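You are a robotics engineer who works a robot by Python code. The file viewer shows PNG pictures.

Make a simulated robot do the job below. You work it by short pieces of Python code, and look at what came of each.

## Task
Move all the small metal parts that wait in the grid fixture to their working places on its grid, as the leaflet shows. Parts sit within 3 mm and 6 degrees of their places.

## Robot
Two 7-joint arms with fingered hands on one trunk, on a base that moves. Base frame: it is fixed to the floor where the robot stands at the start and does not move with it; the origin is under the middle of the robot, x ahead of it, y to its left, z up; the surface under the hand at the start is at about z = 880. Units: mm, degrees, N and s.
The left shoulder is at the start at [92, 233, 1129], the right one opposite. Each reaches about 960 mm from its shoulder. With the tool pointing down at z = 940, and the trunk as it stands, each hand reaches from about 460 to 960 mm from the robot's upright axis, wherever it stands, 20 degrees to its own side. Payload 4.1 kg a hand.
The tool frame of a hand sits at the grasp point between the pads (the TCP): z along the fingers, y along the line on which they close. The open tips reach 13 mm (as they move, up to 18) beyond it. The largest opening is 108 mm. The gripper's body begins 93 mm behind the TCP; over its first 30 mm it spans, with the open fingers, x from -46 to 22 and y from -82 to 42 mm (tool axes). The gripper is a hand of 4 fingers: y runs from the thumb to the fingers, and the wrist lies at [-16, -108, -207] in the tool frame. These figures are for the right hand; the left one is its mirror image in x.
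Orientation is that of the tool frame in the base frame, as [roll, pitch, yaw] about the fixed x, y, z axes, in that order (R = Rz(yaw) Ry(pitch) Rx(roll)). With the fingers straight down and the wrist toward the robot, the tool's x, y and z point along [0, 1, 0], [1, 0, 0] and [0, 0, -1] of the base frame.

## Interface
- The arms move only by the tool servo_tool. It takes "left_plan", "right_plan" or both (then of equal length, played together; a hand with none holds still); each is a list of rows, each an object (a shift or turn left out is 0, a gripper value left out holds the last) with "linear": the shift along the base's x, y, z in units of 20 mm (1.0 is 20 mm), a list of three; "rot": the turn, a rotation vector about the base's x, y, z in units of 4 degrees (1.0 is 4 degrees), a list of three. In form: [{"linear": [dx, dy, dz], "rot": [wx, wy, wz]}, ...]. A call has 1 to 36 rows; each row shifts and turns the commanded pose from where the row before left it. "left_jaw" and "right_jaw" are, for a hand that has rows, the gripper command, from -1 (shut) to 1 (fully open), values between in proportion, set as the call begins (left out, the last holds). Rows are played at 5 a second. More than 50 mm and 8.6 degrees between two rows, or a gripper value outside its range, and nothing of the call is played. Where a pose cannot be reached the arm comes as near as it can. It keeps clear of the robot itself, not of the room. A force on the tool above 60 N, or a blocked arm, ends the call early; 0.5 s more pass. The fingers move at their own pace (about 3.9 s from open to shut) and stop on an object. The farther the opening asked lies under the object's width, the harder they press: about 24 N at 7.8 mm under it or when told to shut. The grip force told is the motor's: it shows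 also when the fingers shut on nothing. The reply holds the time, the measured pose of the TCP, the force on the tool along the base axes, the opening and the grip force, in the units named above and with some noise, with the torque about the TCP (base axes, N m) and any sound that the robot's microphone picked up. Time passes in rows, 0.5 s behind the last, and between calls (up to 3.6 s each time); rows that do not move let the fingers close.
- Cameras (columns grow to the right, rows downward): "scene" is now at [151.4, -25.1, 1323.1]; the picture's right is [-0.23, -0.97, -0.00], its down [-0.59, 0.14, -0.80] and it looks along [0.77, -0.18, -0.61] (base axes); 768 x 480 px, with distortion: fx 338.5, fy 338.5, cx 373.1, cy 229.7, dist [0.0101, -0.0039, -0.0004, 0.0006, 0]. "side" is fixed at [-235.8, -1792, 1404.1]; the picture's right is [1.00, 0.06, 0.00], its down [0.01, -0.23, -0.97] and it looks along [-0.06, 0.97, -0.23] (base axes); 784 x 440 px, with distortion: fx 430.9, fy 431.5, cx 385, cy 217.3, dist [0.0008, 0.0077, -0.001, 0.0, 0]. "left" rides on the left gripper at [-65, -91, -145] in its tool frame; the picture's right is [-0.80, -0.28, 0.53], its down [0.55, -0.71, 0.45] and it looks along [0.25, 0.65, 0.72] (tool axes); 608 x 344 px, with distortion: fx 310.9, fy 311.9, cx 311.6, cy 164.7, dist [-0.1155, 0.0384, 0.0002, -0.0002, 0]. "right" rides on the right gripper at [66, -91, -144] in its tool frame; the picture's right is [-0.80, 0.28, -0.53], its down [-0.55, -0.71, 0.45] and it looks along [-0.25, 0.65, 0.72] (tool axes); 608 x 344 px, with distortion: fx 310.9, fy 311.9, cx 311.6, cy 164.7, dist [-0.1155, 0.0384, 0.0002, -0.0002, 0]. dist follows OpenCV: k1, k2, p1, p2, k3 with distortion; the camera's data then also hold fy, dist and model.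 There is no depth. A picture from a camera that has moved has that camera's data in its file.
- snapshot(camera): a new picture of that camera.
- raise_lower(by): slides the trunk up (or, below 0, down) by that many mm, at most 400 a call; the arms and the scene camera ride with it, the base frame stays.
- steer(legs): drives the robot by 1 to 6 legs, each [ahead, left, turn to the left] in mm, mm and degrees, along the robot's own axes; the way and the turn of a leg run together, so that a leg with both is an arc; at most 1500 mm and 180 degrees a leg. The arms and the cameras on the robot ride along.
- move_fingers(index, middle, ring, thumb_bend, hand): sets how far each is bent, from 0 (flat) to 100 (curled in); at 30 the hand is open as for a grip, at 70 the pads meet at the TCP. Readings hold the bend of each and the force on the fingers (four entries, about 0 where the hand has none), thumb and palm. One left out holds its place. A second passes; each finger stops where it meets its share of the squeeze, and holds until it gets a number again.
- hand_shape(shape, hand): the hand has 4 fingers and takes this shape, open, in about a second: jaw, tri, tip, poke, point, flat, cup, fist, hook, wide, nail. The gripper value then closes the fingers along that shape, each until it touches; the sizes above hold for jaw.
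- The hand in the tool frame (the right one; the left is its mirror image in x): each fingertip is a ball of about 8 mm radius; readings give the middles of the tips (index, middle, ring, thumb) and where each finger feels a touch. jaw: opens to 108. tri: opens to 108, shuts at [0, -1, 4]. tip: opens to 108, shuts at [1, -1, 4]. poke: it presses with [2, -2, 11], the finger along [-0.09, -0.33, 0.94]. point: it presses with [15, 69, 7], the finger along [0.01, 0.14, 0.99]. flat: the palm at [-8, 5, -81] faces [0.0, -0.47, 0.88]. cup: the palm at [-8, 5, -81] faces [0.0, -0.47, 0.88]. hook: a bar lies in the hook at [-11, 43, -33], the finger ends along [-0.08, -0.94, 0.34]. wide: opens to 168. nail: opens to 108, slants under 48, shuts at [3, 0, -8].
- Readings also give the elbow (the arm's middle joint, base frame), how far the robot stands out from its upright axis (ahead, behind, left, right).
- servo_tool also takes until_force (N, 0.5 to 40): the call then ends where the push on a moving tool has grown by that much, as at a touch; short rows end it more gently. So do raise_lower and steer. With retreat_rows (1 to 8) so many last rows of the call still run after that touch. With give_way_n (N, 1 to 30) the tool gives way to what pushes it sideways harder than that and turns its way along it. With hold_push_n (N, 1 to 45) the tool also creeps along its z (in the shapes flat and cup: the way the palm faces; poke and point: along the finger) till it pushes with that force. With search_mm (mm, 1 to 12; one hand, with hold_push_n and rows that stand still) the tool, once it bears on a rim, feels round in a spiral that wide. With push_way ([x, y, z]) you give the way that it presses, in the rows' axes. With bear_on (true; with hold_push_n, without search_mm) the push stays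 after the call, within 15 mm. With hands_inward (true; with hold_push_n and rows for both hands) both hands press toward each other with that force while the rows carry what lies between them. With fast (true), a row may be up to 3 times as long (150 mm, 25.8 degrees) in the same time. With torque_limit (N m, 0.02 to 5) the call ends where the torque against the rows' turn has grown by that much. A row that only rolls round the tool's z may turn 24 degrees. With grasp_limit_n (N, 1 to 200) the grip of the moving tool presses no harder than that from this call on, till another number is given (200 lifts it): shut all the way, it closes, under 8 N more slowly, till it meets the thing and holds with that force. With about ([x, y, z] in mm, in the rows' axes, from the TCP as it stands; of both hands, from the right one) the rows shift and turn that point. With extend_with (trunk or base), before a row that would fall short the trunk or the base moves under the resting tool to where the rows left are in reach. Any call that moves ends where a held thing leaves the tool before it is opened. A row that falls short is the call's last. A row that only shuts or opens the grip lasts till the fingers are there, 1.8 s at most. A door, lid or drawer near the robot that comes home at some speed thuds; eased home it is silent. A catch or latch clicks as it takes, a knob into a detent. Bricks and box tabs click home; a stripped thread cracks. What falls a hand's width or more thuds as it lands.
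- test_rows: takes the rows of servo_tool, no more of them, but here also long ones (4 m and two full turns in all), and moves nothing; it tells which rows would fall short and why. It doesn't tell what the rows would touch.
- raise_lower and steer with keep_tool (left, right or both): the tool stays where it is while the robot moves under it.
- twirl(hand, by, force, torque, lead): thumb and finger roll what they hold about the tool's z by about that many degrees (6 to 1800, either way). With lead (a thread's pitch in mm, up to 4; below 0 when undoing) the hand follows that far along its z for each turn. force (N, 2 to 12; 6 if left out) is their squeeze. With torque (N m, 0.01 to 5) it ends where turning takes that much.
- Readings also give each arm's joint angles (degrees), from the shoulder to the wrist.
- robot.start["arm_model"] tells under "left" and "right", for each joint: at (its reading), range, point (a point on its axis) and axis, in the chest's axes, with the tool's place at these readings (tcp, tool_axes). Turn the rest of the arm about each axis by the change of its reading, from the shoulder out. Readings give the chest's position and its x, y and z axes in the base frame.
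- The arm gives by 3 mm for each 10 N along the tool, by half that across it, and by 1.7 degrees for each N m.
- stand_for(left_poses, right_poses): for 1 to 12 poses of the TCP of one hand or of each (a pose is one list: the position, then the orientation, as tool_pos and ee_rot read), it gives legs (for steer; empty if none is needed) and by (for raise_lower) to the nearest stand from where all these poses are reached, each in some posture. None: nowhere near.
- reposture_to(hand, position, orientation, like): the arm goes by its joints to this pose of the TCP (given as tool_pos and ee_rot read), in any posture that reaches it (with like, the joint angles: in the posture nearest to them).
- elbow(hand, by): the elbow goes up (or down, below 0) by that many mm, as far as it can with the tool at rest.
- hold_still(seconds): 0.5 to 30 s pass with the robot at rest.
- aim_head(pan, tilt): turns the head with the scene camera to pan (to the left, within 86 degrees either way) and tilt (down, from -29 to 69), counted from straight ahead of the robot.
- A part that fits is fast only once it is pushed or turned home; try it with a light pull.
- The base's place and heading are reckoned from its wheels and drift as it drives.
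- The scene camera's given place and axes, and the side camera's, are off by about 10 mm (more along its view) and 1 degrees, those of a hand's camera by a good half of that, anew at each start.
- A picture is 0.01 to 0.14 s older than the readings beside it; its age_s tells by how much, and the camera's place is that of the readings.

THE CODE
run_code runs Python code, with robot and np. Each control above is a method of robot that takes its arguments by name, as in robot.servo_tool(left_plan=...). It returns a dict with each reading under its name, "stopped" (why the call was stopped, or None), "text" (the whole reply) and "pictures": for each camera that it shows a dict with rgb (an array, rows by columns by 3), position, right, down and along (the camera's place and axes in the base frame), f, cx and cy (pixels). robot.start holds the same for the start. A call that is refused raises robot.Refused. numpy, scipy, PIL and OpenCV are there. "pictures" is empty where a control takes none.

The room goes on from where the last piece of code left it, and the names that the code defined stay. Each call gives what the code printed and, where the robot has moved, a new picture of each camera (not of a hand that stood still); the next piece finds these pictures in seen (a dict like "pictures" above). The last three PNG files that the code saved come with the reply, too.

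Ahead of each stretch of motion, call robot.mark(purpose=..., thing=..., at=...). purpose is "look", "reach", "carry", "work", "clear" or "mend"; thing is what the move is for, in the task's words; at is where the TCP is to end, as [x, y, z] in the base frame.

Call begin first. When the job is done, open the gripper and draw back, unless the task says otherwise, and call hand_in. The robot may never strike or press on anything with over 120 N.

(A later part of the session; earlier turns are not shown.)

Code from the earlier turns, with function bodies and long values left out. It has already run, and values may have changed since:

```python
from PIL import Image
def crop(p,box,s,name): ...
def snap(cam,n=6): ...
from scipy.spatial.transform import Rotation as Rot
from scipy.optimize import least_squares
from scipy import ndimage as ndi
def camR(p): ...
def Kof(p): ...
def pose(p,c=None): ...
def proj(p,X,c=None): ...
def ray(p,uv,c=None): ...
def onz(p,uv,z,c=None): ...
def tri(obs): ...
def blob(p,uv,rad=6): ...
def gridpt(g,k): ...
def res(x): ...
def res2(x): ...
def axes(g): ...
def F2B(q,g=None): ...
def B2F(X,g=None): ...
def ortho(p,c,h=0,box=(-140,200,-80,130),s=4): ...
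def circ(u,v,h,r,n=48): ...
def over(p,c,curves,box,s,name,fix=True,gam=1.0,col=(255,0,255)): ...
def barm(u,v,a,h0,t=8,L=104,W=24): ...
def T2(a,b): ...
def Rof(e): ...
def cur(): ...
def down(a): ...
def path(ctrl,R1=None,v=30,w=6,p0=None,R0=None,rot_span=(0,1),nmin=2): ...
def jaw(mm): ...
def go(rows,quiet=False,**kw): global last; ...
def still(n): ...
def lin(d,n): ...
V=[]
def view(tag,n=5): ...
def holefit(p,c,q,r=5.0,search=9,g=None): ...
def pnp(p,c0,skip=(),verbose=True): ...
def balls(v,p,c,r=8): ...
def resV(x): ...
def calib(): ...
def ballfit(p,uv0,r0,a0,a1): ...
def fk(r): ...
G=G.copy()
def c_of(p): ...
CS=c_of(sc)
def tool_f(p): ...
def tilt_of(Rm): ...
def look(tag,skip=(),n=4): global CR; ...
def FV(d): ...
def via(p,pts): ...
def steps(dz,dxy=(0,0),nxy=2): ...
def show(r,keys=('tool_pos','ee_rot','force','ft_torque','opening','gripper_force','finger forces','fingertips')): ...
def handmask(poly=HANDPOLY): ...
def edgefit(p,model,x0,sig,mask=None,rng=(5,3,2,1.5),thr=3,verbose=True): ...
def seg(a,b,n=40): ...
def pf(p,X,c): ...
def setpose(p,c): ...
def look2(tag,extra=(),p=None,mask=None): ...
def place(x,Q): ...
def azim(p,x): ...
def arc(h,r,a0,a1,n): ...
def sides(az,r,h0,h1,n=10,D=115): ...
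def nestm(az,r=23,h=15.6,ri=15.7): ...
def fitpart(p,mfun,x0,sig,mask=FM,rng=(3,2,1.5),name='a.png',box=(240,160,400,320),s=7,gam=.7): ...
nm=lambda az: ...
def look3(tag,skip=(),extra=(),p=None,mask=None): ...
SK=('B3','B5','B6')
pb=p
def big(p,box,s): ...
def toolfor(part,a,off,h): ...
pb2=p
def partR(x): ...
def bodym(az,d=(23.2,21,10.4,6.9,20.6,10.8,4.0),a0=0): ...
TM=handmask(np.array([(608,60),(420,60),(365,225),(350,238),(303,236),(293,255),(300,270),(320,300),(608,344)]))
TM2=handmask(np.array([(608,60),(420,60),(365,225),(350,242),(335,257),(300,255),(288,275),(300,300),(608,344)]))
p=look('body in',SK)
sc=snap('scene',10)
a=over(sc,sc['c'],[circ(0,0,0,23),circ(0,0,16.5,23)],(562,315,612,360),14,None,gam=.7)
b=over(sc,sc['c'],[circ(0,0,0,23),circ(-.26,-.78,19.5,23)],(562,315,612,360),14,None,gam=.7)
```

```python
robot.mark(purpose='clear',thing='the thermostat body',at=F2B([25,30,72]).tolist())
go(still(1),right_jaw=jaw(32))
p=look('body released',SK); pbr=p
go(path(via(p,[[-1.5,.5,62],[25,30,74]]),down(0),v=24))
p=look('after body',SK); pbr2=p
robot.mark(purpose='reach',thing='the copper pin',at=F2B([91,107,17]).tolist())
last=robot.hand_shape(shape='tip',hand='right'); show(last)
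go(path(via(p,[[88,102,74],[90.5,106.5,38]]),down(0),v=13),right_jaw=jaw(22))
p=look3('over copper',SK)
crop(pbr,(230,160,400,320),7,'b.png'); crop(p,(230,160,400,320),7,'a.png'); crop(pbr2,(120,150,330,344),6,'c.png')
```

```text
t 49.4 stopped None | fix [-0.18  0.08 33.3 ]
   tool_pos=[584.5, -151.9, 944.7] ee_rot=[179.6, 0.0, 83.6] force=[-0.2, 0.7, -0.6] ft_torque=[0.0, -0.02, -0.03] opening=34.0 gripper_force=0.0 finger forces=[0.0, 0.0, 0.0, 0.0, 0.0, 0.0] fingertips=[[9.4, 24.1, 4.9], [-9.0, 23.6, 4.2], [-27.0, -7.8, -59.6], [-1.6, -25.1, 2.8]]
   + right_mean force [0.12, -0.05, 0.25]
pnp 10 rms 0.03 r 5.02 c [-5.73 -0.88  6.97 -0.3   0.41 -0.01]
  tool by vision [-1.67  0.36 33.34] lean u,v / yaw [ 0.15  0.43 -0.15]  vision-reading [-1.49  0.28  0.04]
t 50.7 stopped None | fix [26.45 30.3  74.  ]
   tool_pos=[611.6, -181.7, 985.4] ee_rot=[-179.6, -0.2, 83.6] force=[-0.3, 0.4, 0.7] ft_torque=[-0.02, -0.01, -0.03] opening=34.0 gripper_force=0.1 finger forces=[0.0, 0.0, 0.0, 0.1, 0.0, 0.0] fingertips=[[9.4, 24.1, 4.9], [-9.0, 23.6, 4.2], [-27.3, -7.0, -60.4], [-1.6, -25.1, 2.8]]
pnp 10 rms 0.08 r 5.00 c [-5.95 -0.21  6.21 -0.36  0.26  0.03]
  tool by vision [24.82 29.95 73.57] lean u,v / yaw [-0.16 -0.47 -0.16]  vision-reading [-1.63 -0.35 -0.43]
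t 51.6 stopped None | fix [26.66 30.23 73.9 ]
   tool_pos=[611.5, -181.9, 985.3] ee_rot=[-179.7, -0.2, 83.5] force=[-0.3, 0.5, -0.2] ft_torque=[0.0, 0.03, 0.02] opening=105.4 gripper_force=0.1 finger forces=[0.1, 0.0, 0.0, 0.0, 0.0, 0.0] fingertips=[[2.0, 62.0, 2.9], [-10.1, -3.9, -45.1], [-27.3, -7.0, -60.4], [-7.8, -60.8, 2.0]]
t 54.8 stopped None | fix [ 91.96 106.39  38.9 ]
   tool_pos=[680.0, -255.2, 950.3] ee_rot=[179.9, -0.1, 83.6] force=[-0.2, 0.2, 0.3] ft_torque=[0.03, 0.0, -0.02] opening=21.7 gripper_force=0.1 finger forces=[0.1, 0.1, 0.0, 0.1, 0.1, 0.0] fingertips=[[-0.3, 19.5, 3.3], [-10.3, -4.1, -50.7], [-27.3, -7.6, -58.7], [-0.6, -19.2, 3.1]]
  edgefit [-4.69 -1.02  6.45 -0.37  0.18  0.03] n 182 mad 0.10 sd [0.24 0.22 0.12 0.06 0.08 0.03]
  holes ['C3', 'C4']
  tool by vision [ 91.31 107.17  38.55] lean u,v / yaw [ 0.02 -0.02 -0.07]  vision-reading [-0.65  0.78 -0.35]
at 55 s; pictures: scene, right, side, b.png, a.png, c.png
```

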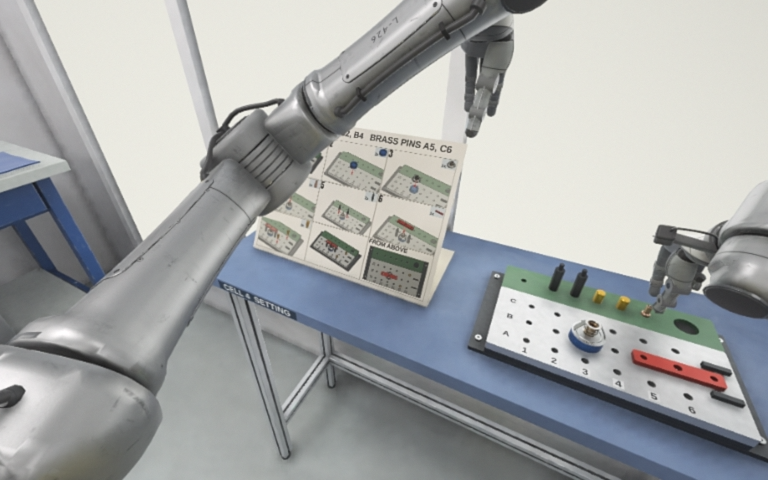

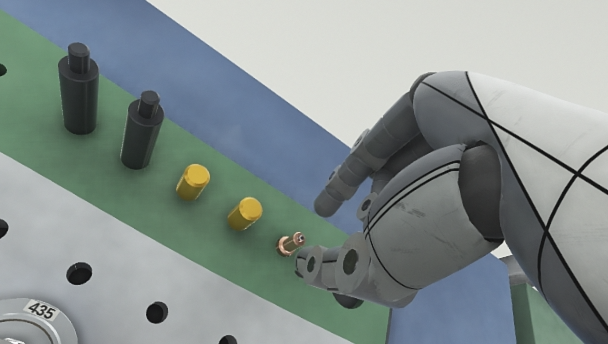

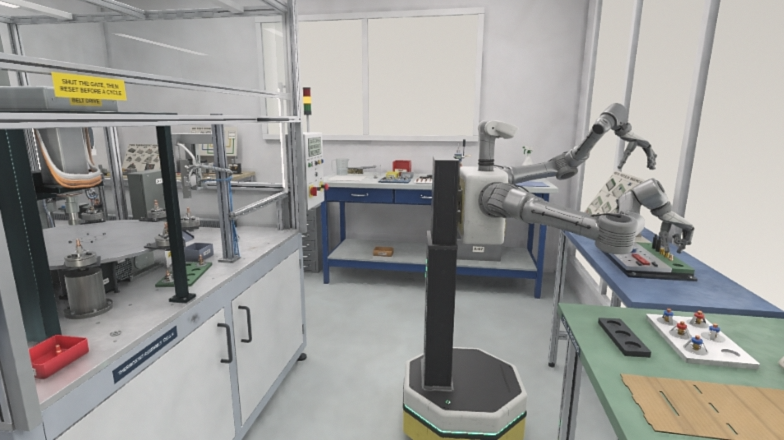

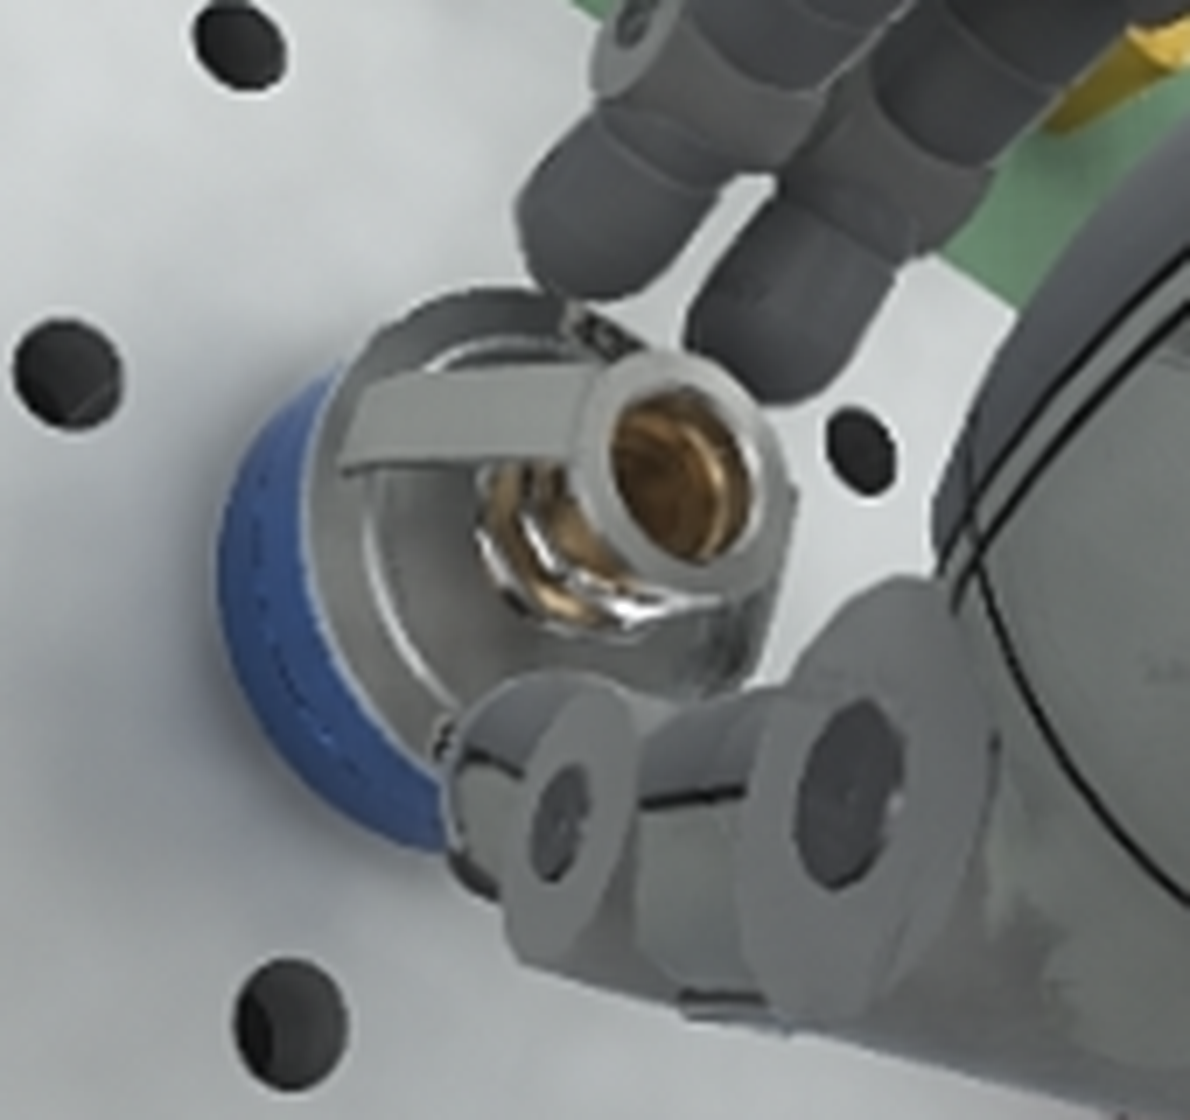

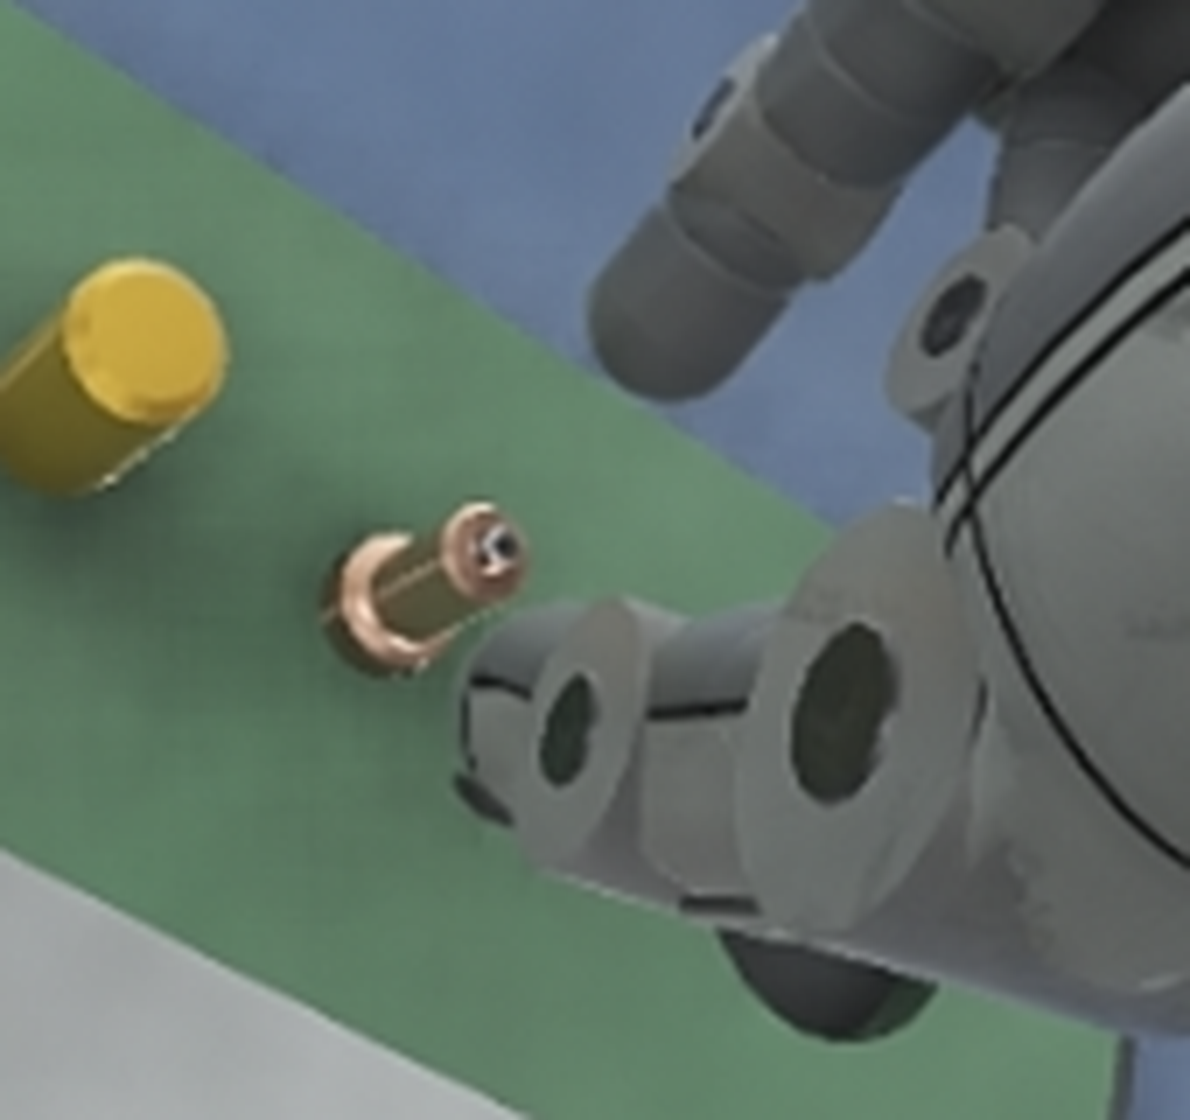

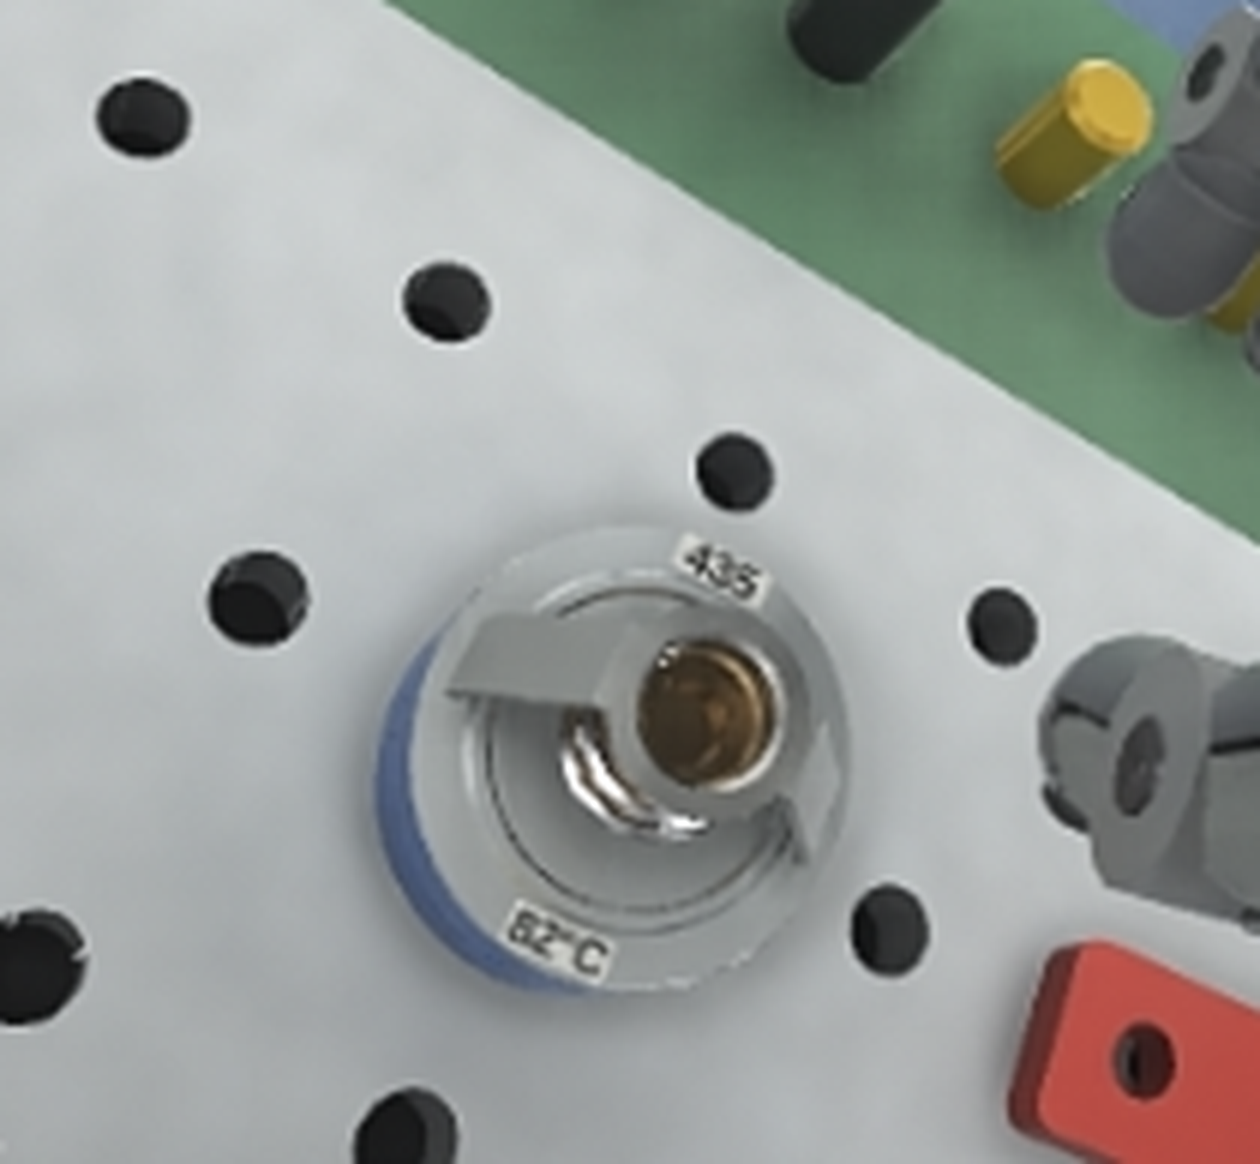

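```python
def multifit(views,model,x0,sig,rng=(3,2,1.5),thr=3,verbose=True):
    # views: list of (picture,mask); model(x,view)-> list of curves in fixture coordinates
    x=np.array(x0,float); x0=x.copy(); sig=np.array(sig,float)
    imgs=[[ndi.spline_filter(ndi.gaussian_filter(v['rgb'][...,k].astype(float),.6)) for k in range(3)] for v,m in views]
    pj=lambda x,v:[pf(v,q,v['c']) for q in model(x,v)]
    for r_ in rng:
        D=[]
        for (v,mask),img in zip(views,imgs):
            H,W=img[0].shape
            cs=pj(x,v); U=np.vstack(cs); T=np.vstack([np.gradient(c,axis=0) for c in cs]); T/=np.linalg.norm(T,axis=1)[:,None]+1e-9; N=np.c_[-T[:,1],T[:,0]]
            ok=(U[:,0]>3)&(U[:,0]<W-4)&(U[:,1]>3)&(U[:,1]<H-4)
            if mask is not None: ok&=mask[np.clip(U[:,1],0,H-1).astype(int),np.clip(U[:,0],0,W-1).astype(int)]>0
            s_=np.arange(-r_,r_+.01,.1); X=U[:,0:1]+N[:,0:1]*s_; Y=U[:,1:2]+N[:,1:2]*s_
            I=np.stack([ndi.map_coordinates(img[k],[Y,X],order=3,mode='nearest',prefilter=False) for k in range(3)],-1)
            g=np.linalg.norm(np.gradient(I,.1,axis=1),axis=2); j=g.argmax(1); ok&=(j>0)&(j<len(s_)-1)&(g.max(1)>thr)
            D.append((v,U+N*s_[j][:,None],N,ok))
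        f=lambda x:np.concatenate([((np.vstack(pj(x,v))-E)*N).sum(1)[ok]/.4 for v,E,N,ok in D]+[(x-x0)/sig])
        s=least_squares(f,x,loss='cauchy',f_scale=1.5); x=s.x
    if verbose: print('  multifit',x,'n',[int(d[3].sum()) for d in D],'mad %.2f'%np.median(np.abs(f(x)[:-len(x)]*.4)),'sd',np.sqrt(np.diag(np.linalg.pinv(s.jac.T@s.jac))))
    return x
HM=handmask()
def bm2(d,v):
    az=azim(v,[d[0],d[1],0]); o=np.array([d[0],d[1],0])
    return [q+o for q in [arc(d[2],d[3],az-1.5,az+1.5,50),arc(d[2]+d[7],d[3],az+1.6,az+4.7,50),arc(d[4],d[5],az+1.6,az+4.7,30),arc(d[4],d[6],az-1.6,az+1.6,30)]]
db=multifit([(pbr,TM2),(pbr2,HM),(p,HM)],bm2,[0.5,.5,16,23,36,11,7,1.2],[1,1,2,1,2,1,1,.5])
multifit([(V[0],None),(pb,TM2),(pb2,TM2)],bm2,[145,105.5,0,23,20,11,7,1.2],[1,1,2,1,2,1,1,.5])
Image.fromarray(np.hstack([ortho(pbr2,pbr2['c'],db[2]+1.2,(-30,30,-30,30),12),ortho(pbr2,pbr2['c'],db[4],(-30,30,-30,30),12)])).save('b.png')
def cum(az,r1=6,h1=4,r2=4,h2=18.5):
    return [arc(0,r1,az-1.4,az+1.4,16),arc(h2,r2,az+1.6,az+4.7,14),arc(h2,r2,az-1.3,az+1.3,10),arc(h1,r1,az-1.3,az+1.3,12),arc(h1,r1,az+1.6,az+2.2,4),arc(h1,r1,az-2.2,az-1.6,4)]+sides(az,r2,h1+7,h2-1,8)
for v in V: 
    if 'Rf' in v: v['c']=c_of(v)
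dc=multifit([(V[0],None),(V[7],None),(pb,None),(pb2,None),(p,None)],lambda d,v:[q+[d[0],d[1],0] for q in cum(azim(v,[90,105,0]),*d[2:])],[90,105,6,4,4,18.5],[1,1,1,2,1,2],rng=(2,1.5,1.2))
over(p,p['c'],[q+[dc[0],dc[1],0] for q in cum(azim(p,[90,105,0]),*dc[2:])],(265,185,355,275),12,'a.png')
def brm(az,r=7,h=20.5): return [arc(0,r,az-1.4,az+1.4,16),arc(h,r,az+1.6,az+4.7,18),arc(h,r,az-1.3,az+1.3,14)]+sides(az,r,1,h-1,14)
def pom(az,r=7.5,h=46,r2=3.5,h2=57): return [arc(0,r,az-1.4,az+1.4,16),arc(h,r,az+1.6,az+2.5,6),arc(h,r,az-2.5,az-1.6,6),arc(h2,r2,az+1.6,az+4.7,12)]+sides(az,r,1,h-1,26)
for u in (20,55): multifit([(V[0],None),(V[7],None),(pb,None),(pb2,None),(p,None)],lambda d,v:[q+[d[0],d[1],0] for q in brm(azim(v,[u,105,0]),*d[2:])],[u,105,7,20.5],[1,1,1,2],rng=(2,1.5,1.2))
for u in (-50,-15): multifit([(V[3],None),(V[1],None),(pbr,HM),(pbr2,None),(p,None)],lambda d,v:[q+[d[0],d[1],0] for q in pom(azim(v,[u,105,0]),*d[2:])],[u,105,7.5,46,3.5,57],[1,1,1,2,1,2],rng=(2,1.5,1.2))
def tipvis(p,i,a0=40,a1=205):
    t=p['tips'][i]; uv=pf(p,p['t']+p['Rm']@t,p['c'])[0]; b,r=ballfit(p,uv,11.8,a0,a1)
    o,d=ray(p,b,p['c']); o=(B2F(o)-p['t'])@p['Rm']; d=(B2F(d[0]+G[:3]))@p['Rm']; X=o+d*(t[2]-o[2])/d[2]
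    print('  tip',i,'read',t,'seen',X,'r px %.1f'%r); return X
tipvis(p,0); tipvis(pbr2,0); tipvis(pbr2,1); tipvis(pb,0); tipvis(pb,1);
```

```text
multifit [ 0.71  0.54 15.91 23.43 37.01 10.57  7.17  1.07] n [129, 149, 23] mad 0.25 sd [0.04 0.04 0.17 0.03 0.15 0.1  0.08 0.2 ]
  multifit [144.88 105.     1.7   23.34  21.1   10.58   7.08  -0.19] n [156, 131, 124] mad 0.19 sd [0.04 0.08 0.18 0.05 0.19 0.11 0.09 0.24]
  multifit [ 89.73 104.94   6.16   4.06   4.14  19.12] n [62, 69, 64, 69, 61] mad 0.25 sd [0.03 0.06 0.04 0.11 0.03 0.1 ]
  multifit [ 20.   105.12   6.92  20.24] n [63, 52, 71, 63, 68] mad 0.29 sd [0.03 0.05 0.02 0.08]
  multifit [ 54.9  105.     6.93  20.37] n [70, 71, 70, 72, 75] mad 0.22 sd [0.03 0.05 0.02 0.08]
  multifit [-49.96 105.03   7.69  45.46   3.31  57.46] n [92, 92, 92, 89, 92] mad 0.20 sd [0.03 0.05 0.02 0.1  0.11 0.14]
  multifit [-15.02 105.18   7.71  45.28   3.12  57.52] n [91, 91, 60, 92, 91] mad 0.20 sd [0.02 0.06 0.02 0.11 0.1  0.13]
  tip 0 read [-0.3 19.5  3.3] seen [-0.34 17.41  3.3 ] r px 11.9
  tip 0 read [ 9.4 24.1  4.9] seen [ 7.92 23.48  4.9 ] r px 11.7
  tip 1 read [-9.  23.6  4.2] seen [-10.64  23.48   4.2 ] r px 11.3
  tip 0 read [ 8.6 35.   3.9] seen [ 8.1  34.31  3.9 ] r px 11.5
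  tip 1 read [-9.4 35.5  4.5] seen [-10.2   34.85   4.5 ] r px 11.4
at 55 s; pictures: b.png, a.png
```

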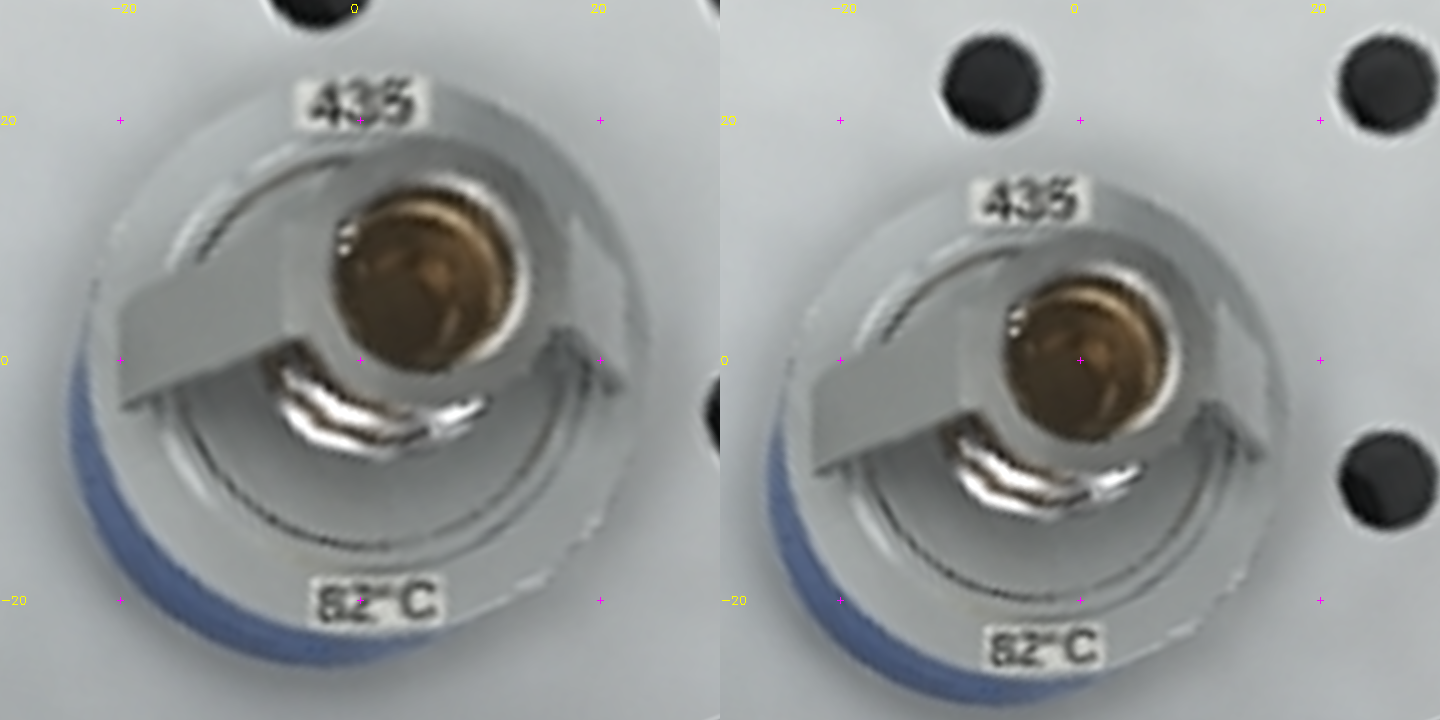

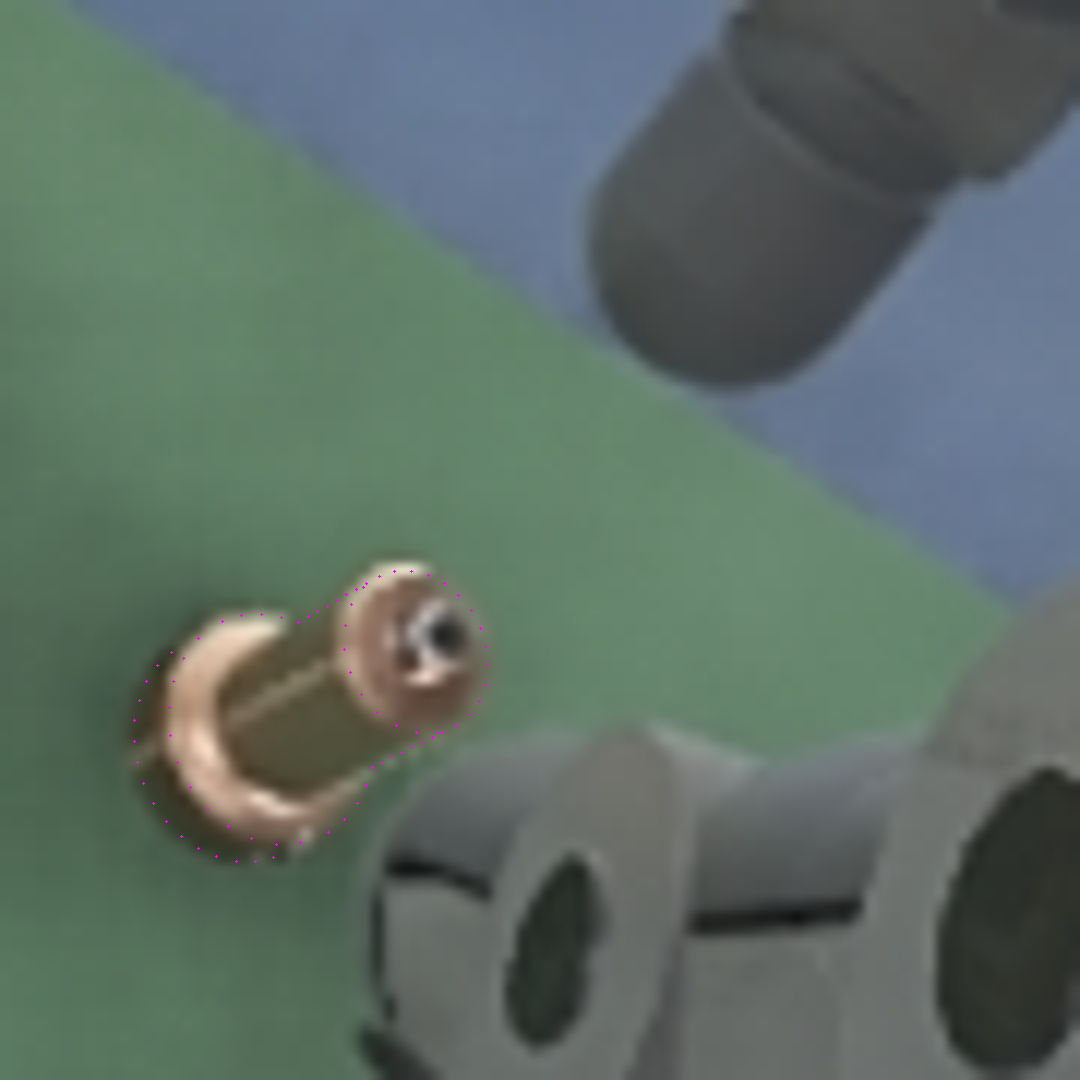

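```python
LM=[]
for u in (20,54.9): LM+=[circ(u,105.05,20.3,6.93,30)]
tg=toolfor([89.8,104.95],0,[-.2,-1.6],18.7)
go(path(via(p,[tg+[0,0,10],tg]),down(0),v=9))
p=look3('at copper',SK,LM); print(tg)
tipvis(p,0)
crop(p,(265,175,365,285),10,'a.png')
```

```text
t 55.8 stopped None | fix [ 89.9  105.86  18.6 ]
   tool_pos=[679.7, -253.1, 930.0] ee_rot=[179.9, -0.1, 83.6] force=[-0.1, 0.2, 0.3] ft_torque=[-0.02, -0.02, -0.01] opening=21.7 gripper_force=0.0 finger forces=[0.0, 0.1, 0.0, 0.0, 0.1, 0.0] fingertips=[[-0.3, 19.5, 3.3], [-10.3, -4.1, -50.7], [-27.0, -8.2, -59.0], [-0.6, -19.2, 3.1]]
  edgefit [-4.39 -2.69  6.14 -0.46  0.21 -0.03] n 229 mad 0.11 sd [0.18 0.18 0.09 0.06 0.06 0.03]
  holes ['C3', 'C4']
  tool by vision [ 89.95 106.44  18.71] lean u,v / yaw [ 0.06 -0.16 -0.11]  vision-reading [0.05 0.58 0.11]
[ 89.6  106.55  18.7 ]
  tip 0 read [-0.3 19.5  3.3] seen [-0.37 16.84  3.3 ] r px 11.2
at 56 s; pictures: scene, right, side, a.png
```

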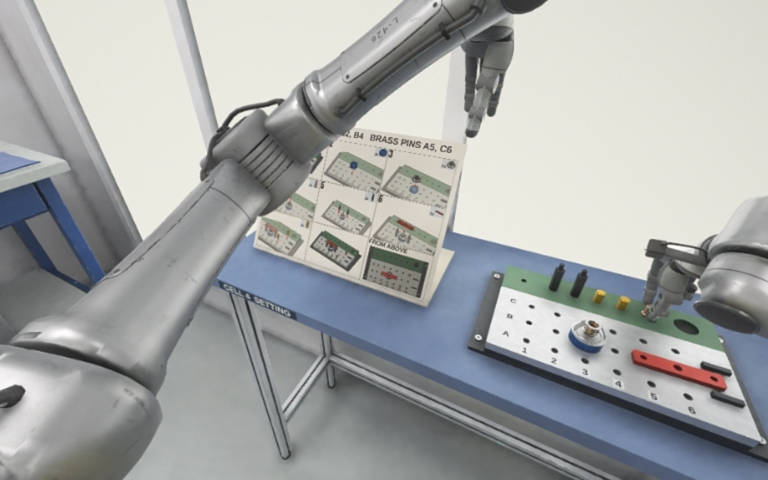

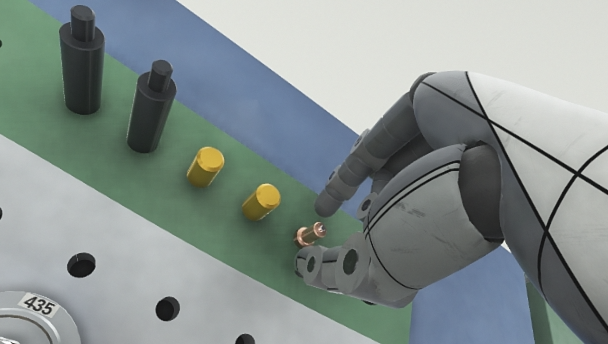

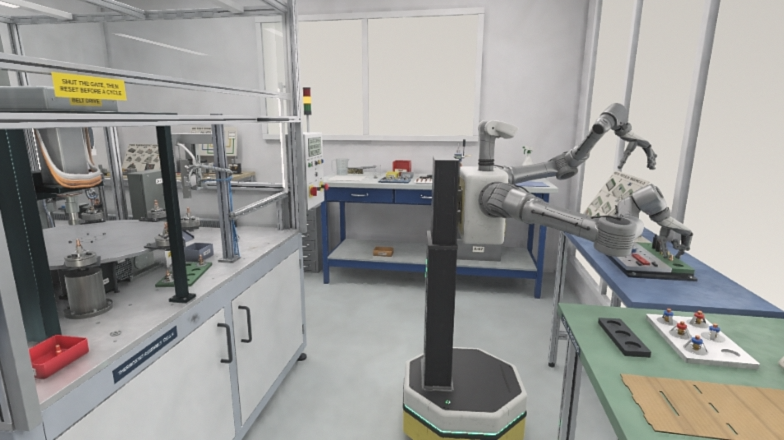

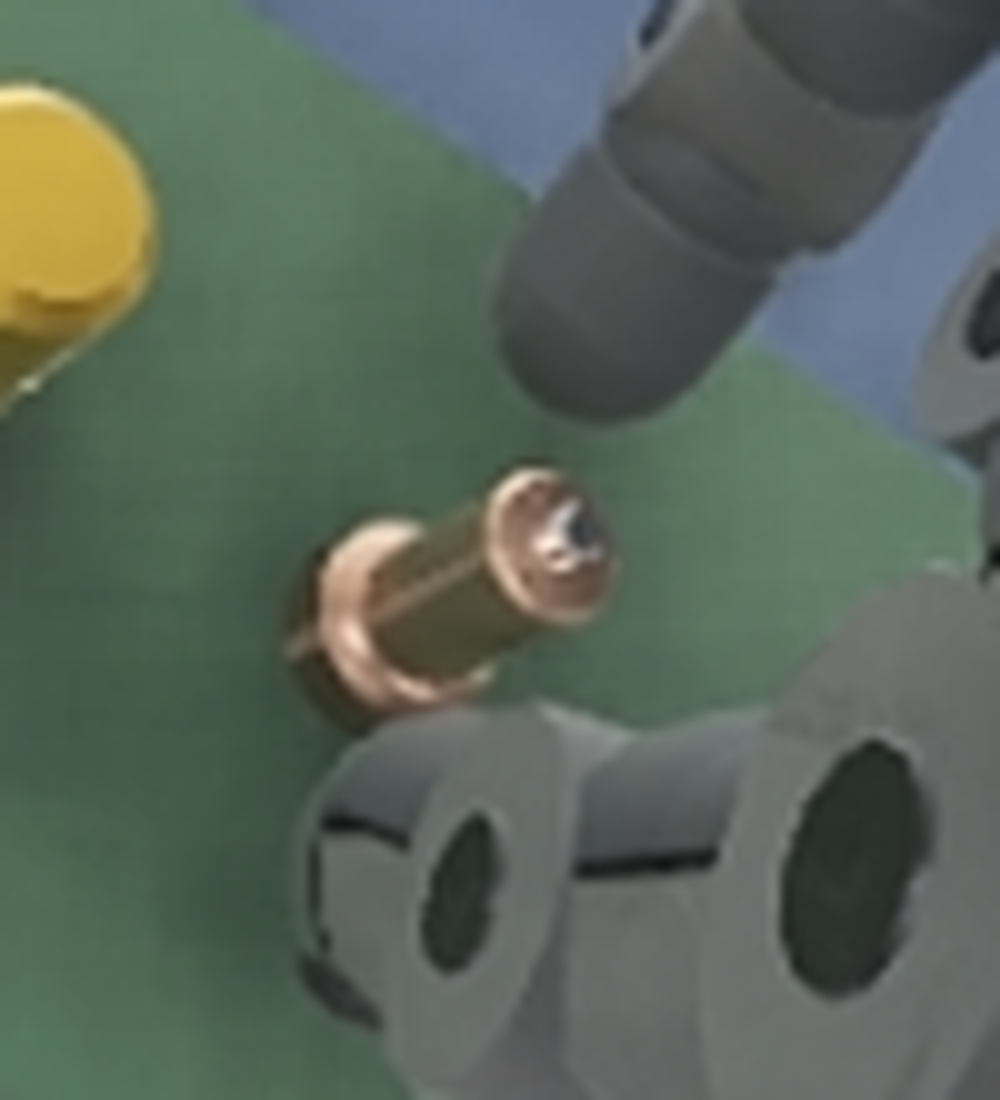

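```python
pc0=p
go(still(4),right_jaw=-1,grasp_limit_n=5)
p=look3('copper grip',SK,LM)
over(p,p['c'],[q+[dc[0],dc[1],0] for q in cum(azim(p,[90,105,0]),*dc[2:])],(265,185,355,275),12,'a.png');
```

```text
t 57.9 stopped None | fix [ 89.82 105.75  18.9 ]
   tool_pos=[679.6, -253.0, 930.3] ee_rot=[179.9, -0.1, 83.6] force=[-0.2, 0.4, -0.9] ft_torque=[-0.02, 0.0, -0.01] opening=4.6 gripper_force=5.1 finger forces=[4.1, 0.0, 0.1, 0.0, 4.5, 0.0] fingertips=[[0.5, 11.5, 3.2], [-9.1, -3.4, -59.4], [-27.2, -5.7, -68.3], [1.0, -10.0, 2.7]]
   + right_mean force [-0.45, 0.12, 0.11]
   + right_touch [[0.3, 4.9, 4.2], None, None, [1.0, -2.9, 4.3]]
  edgefit [-5.   -1.99  6.46 -0.45  0.21 -0.03] n 226 mad 0.11 sd [0.18 0.18 0.09 0.06 0.06 0.03]
  holes ['C3', 'C4']
  tool by vision [ 89.92 105.93  18.16] lean u,v / yaw [ 0.05 -0.14 -0.11]  vision-reading [ 0.1   0.18 -0.74]
at 58 s; pictures: scene, right, side, a.png
```

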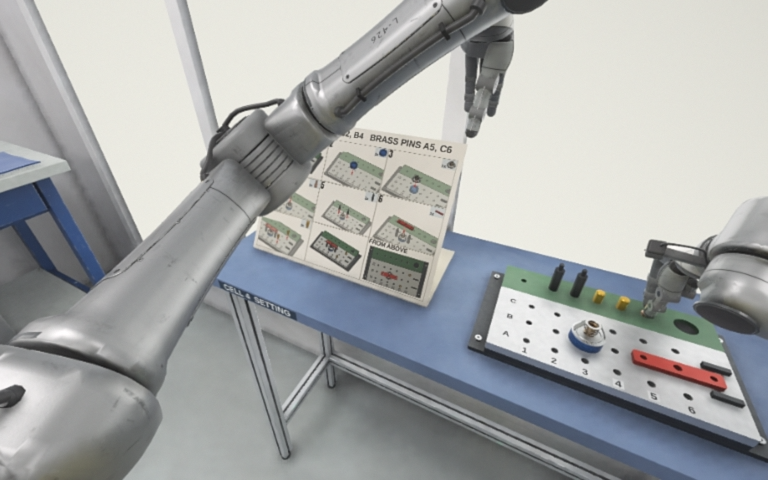

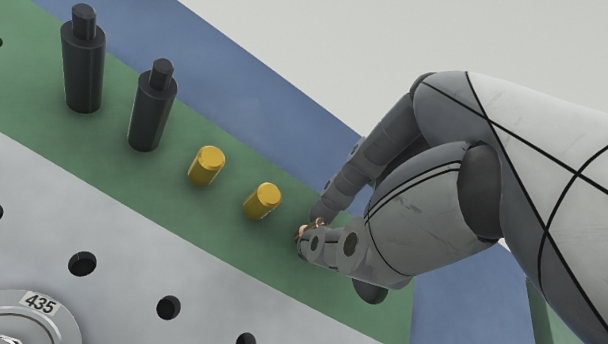

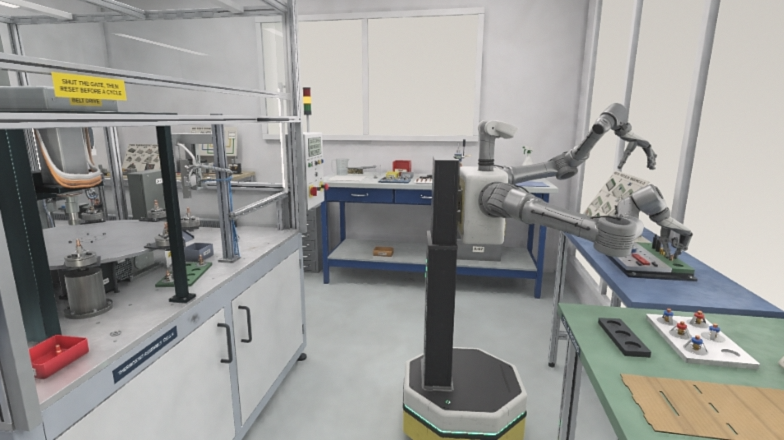

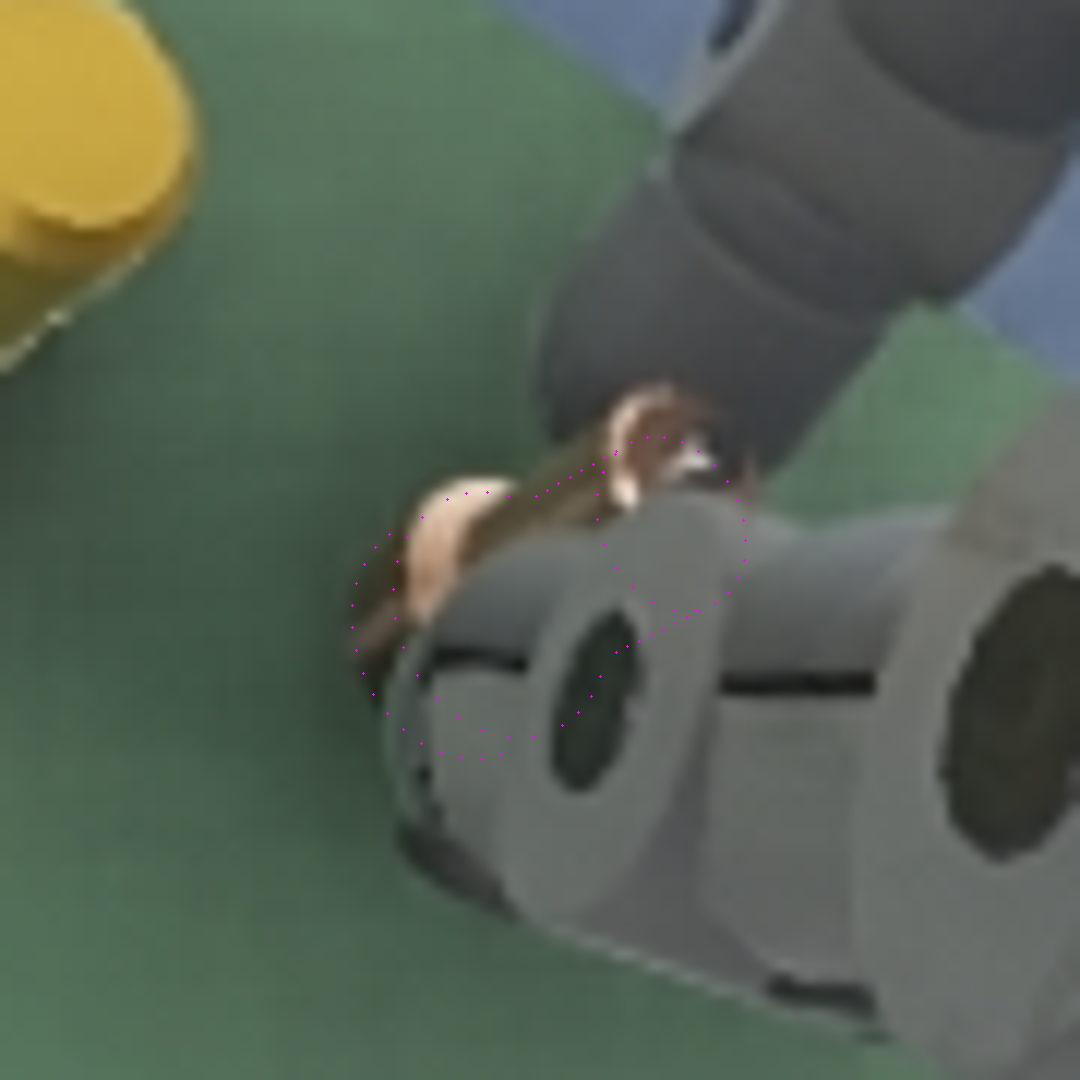

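```python
CM=handmask(np.array([(608,60),(420,60),(365,200),(345,225),(328,226),(322,223.5),(315,227),(306,229),(299,235),(295,243),(296,256),(320,275),(608,344)]))
cm=lambda az:cum(az,*dc[2:])
x=fitpart(p,cm,[89.8,105.4,0,0,6],[1,1,.2,5,5],CM,name='b.png',box=(280,200,345,260),s=16)
pc1=p
robot.mark(purpose='carry',thing='the copper pin to the thermostat body',at=F2B([1,0,52]).tolist())
go(steps([0,0,0],(-np.radians(x[3])*14*.8,-2.2),2))
p=look3('copper eased',SK,LM)
x=fitpart(p,cm,[89.8,104.6,0,0,2],[1,1,.2,5,5],CM,name='a.png',box=(280,200,345,260),s=16)
```

```text
edgefit [ 90.21 105.95   0.01  -2.47   5.48] n 33 mad 0.16 sd [0.17 0.22 0.2  0.59 0.78]
  in tool [-0.28  0.06 18.15]
t 58.6 stopped None | fix [ 91.69 104.25  19.1 ]
   tool_pos=[677.9, -254.7, 930.5] ee_rot=[179.8, -0.1, 83.6] force=[0.3, 0.6, -0.2] ft_torque=[0.05, -0.02, -0.03] opening=4.6 gripper_force=5.6 finger forces=[4.3, 0.0, 0.1, 0.0, 4.2, 0.1] fingertips=[[0.5, 11.5, 3.2], [-8.2, -3.0, -60.6], [-27.5, -6.1, -69.4], [1.0, -10.0, 2.7]]
   + right_touch [[1.1, 5.2, 3.9], None, None, [0.3, -2.8, 3.3]]
  edgefit [-4.98 -0.73  5.93 -0.51  0.19 -0.01] n 225 mad 0.11 sd [0.18 0.19 0.09 0.06 0.07 0.03]
  holes ['C3', 'C4']
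  tool by vision [ 89.83 104.53  17.91] lean u,v / yaw [ 0.05 -0.06 -0.12]  vision-reading [-1.86  0.28 -1.19]
  edgefit [ 89.66 104.83   0.    -1.42   2.76] n 35 mad 0.23 sd [0.14 0.21 0.2  0.54 0.8 ]
  in tool [ 0.19  0.32 17.91]
at 59 s; pictures: scene, side, b.png, a.png
```

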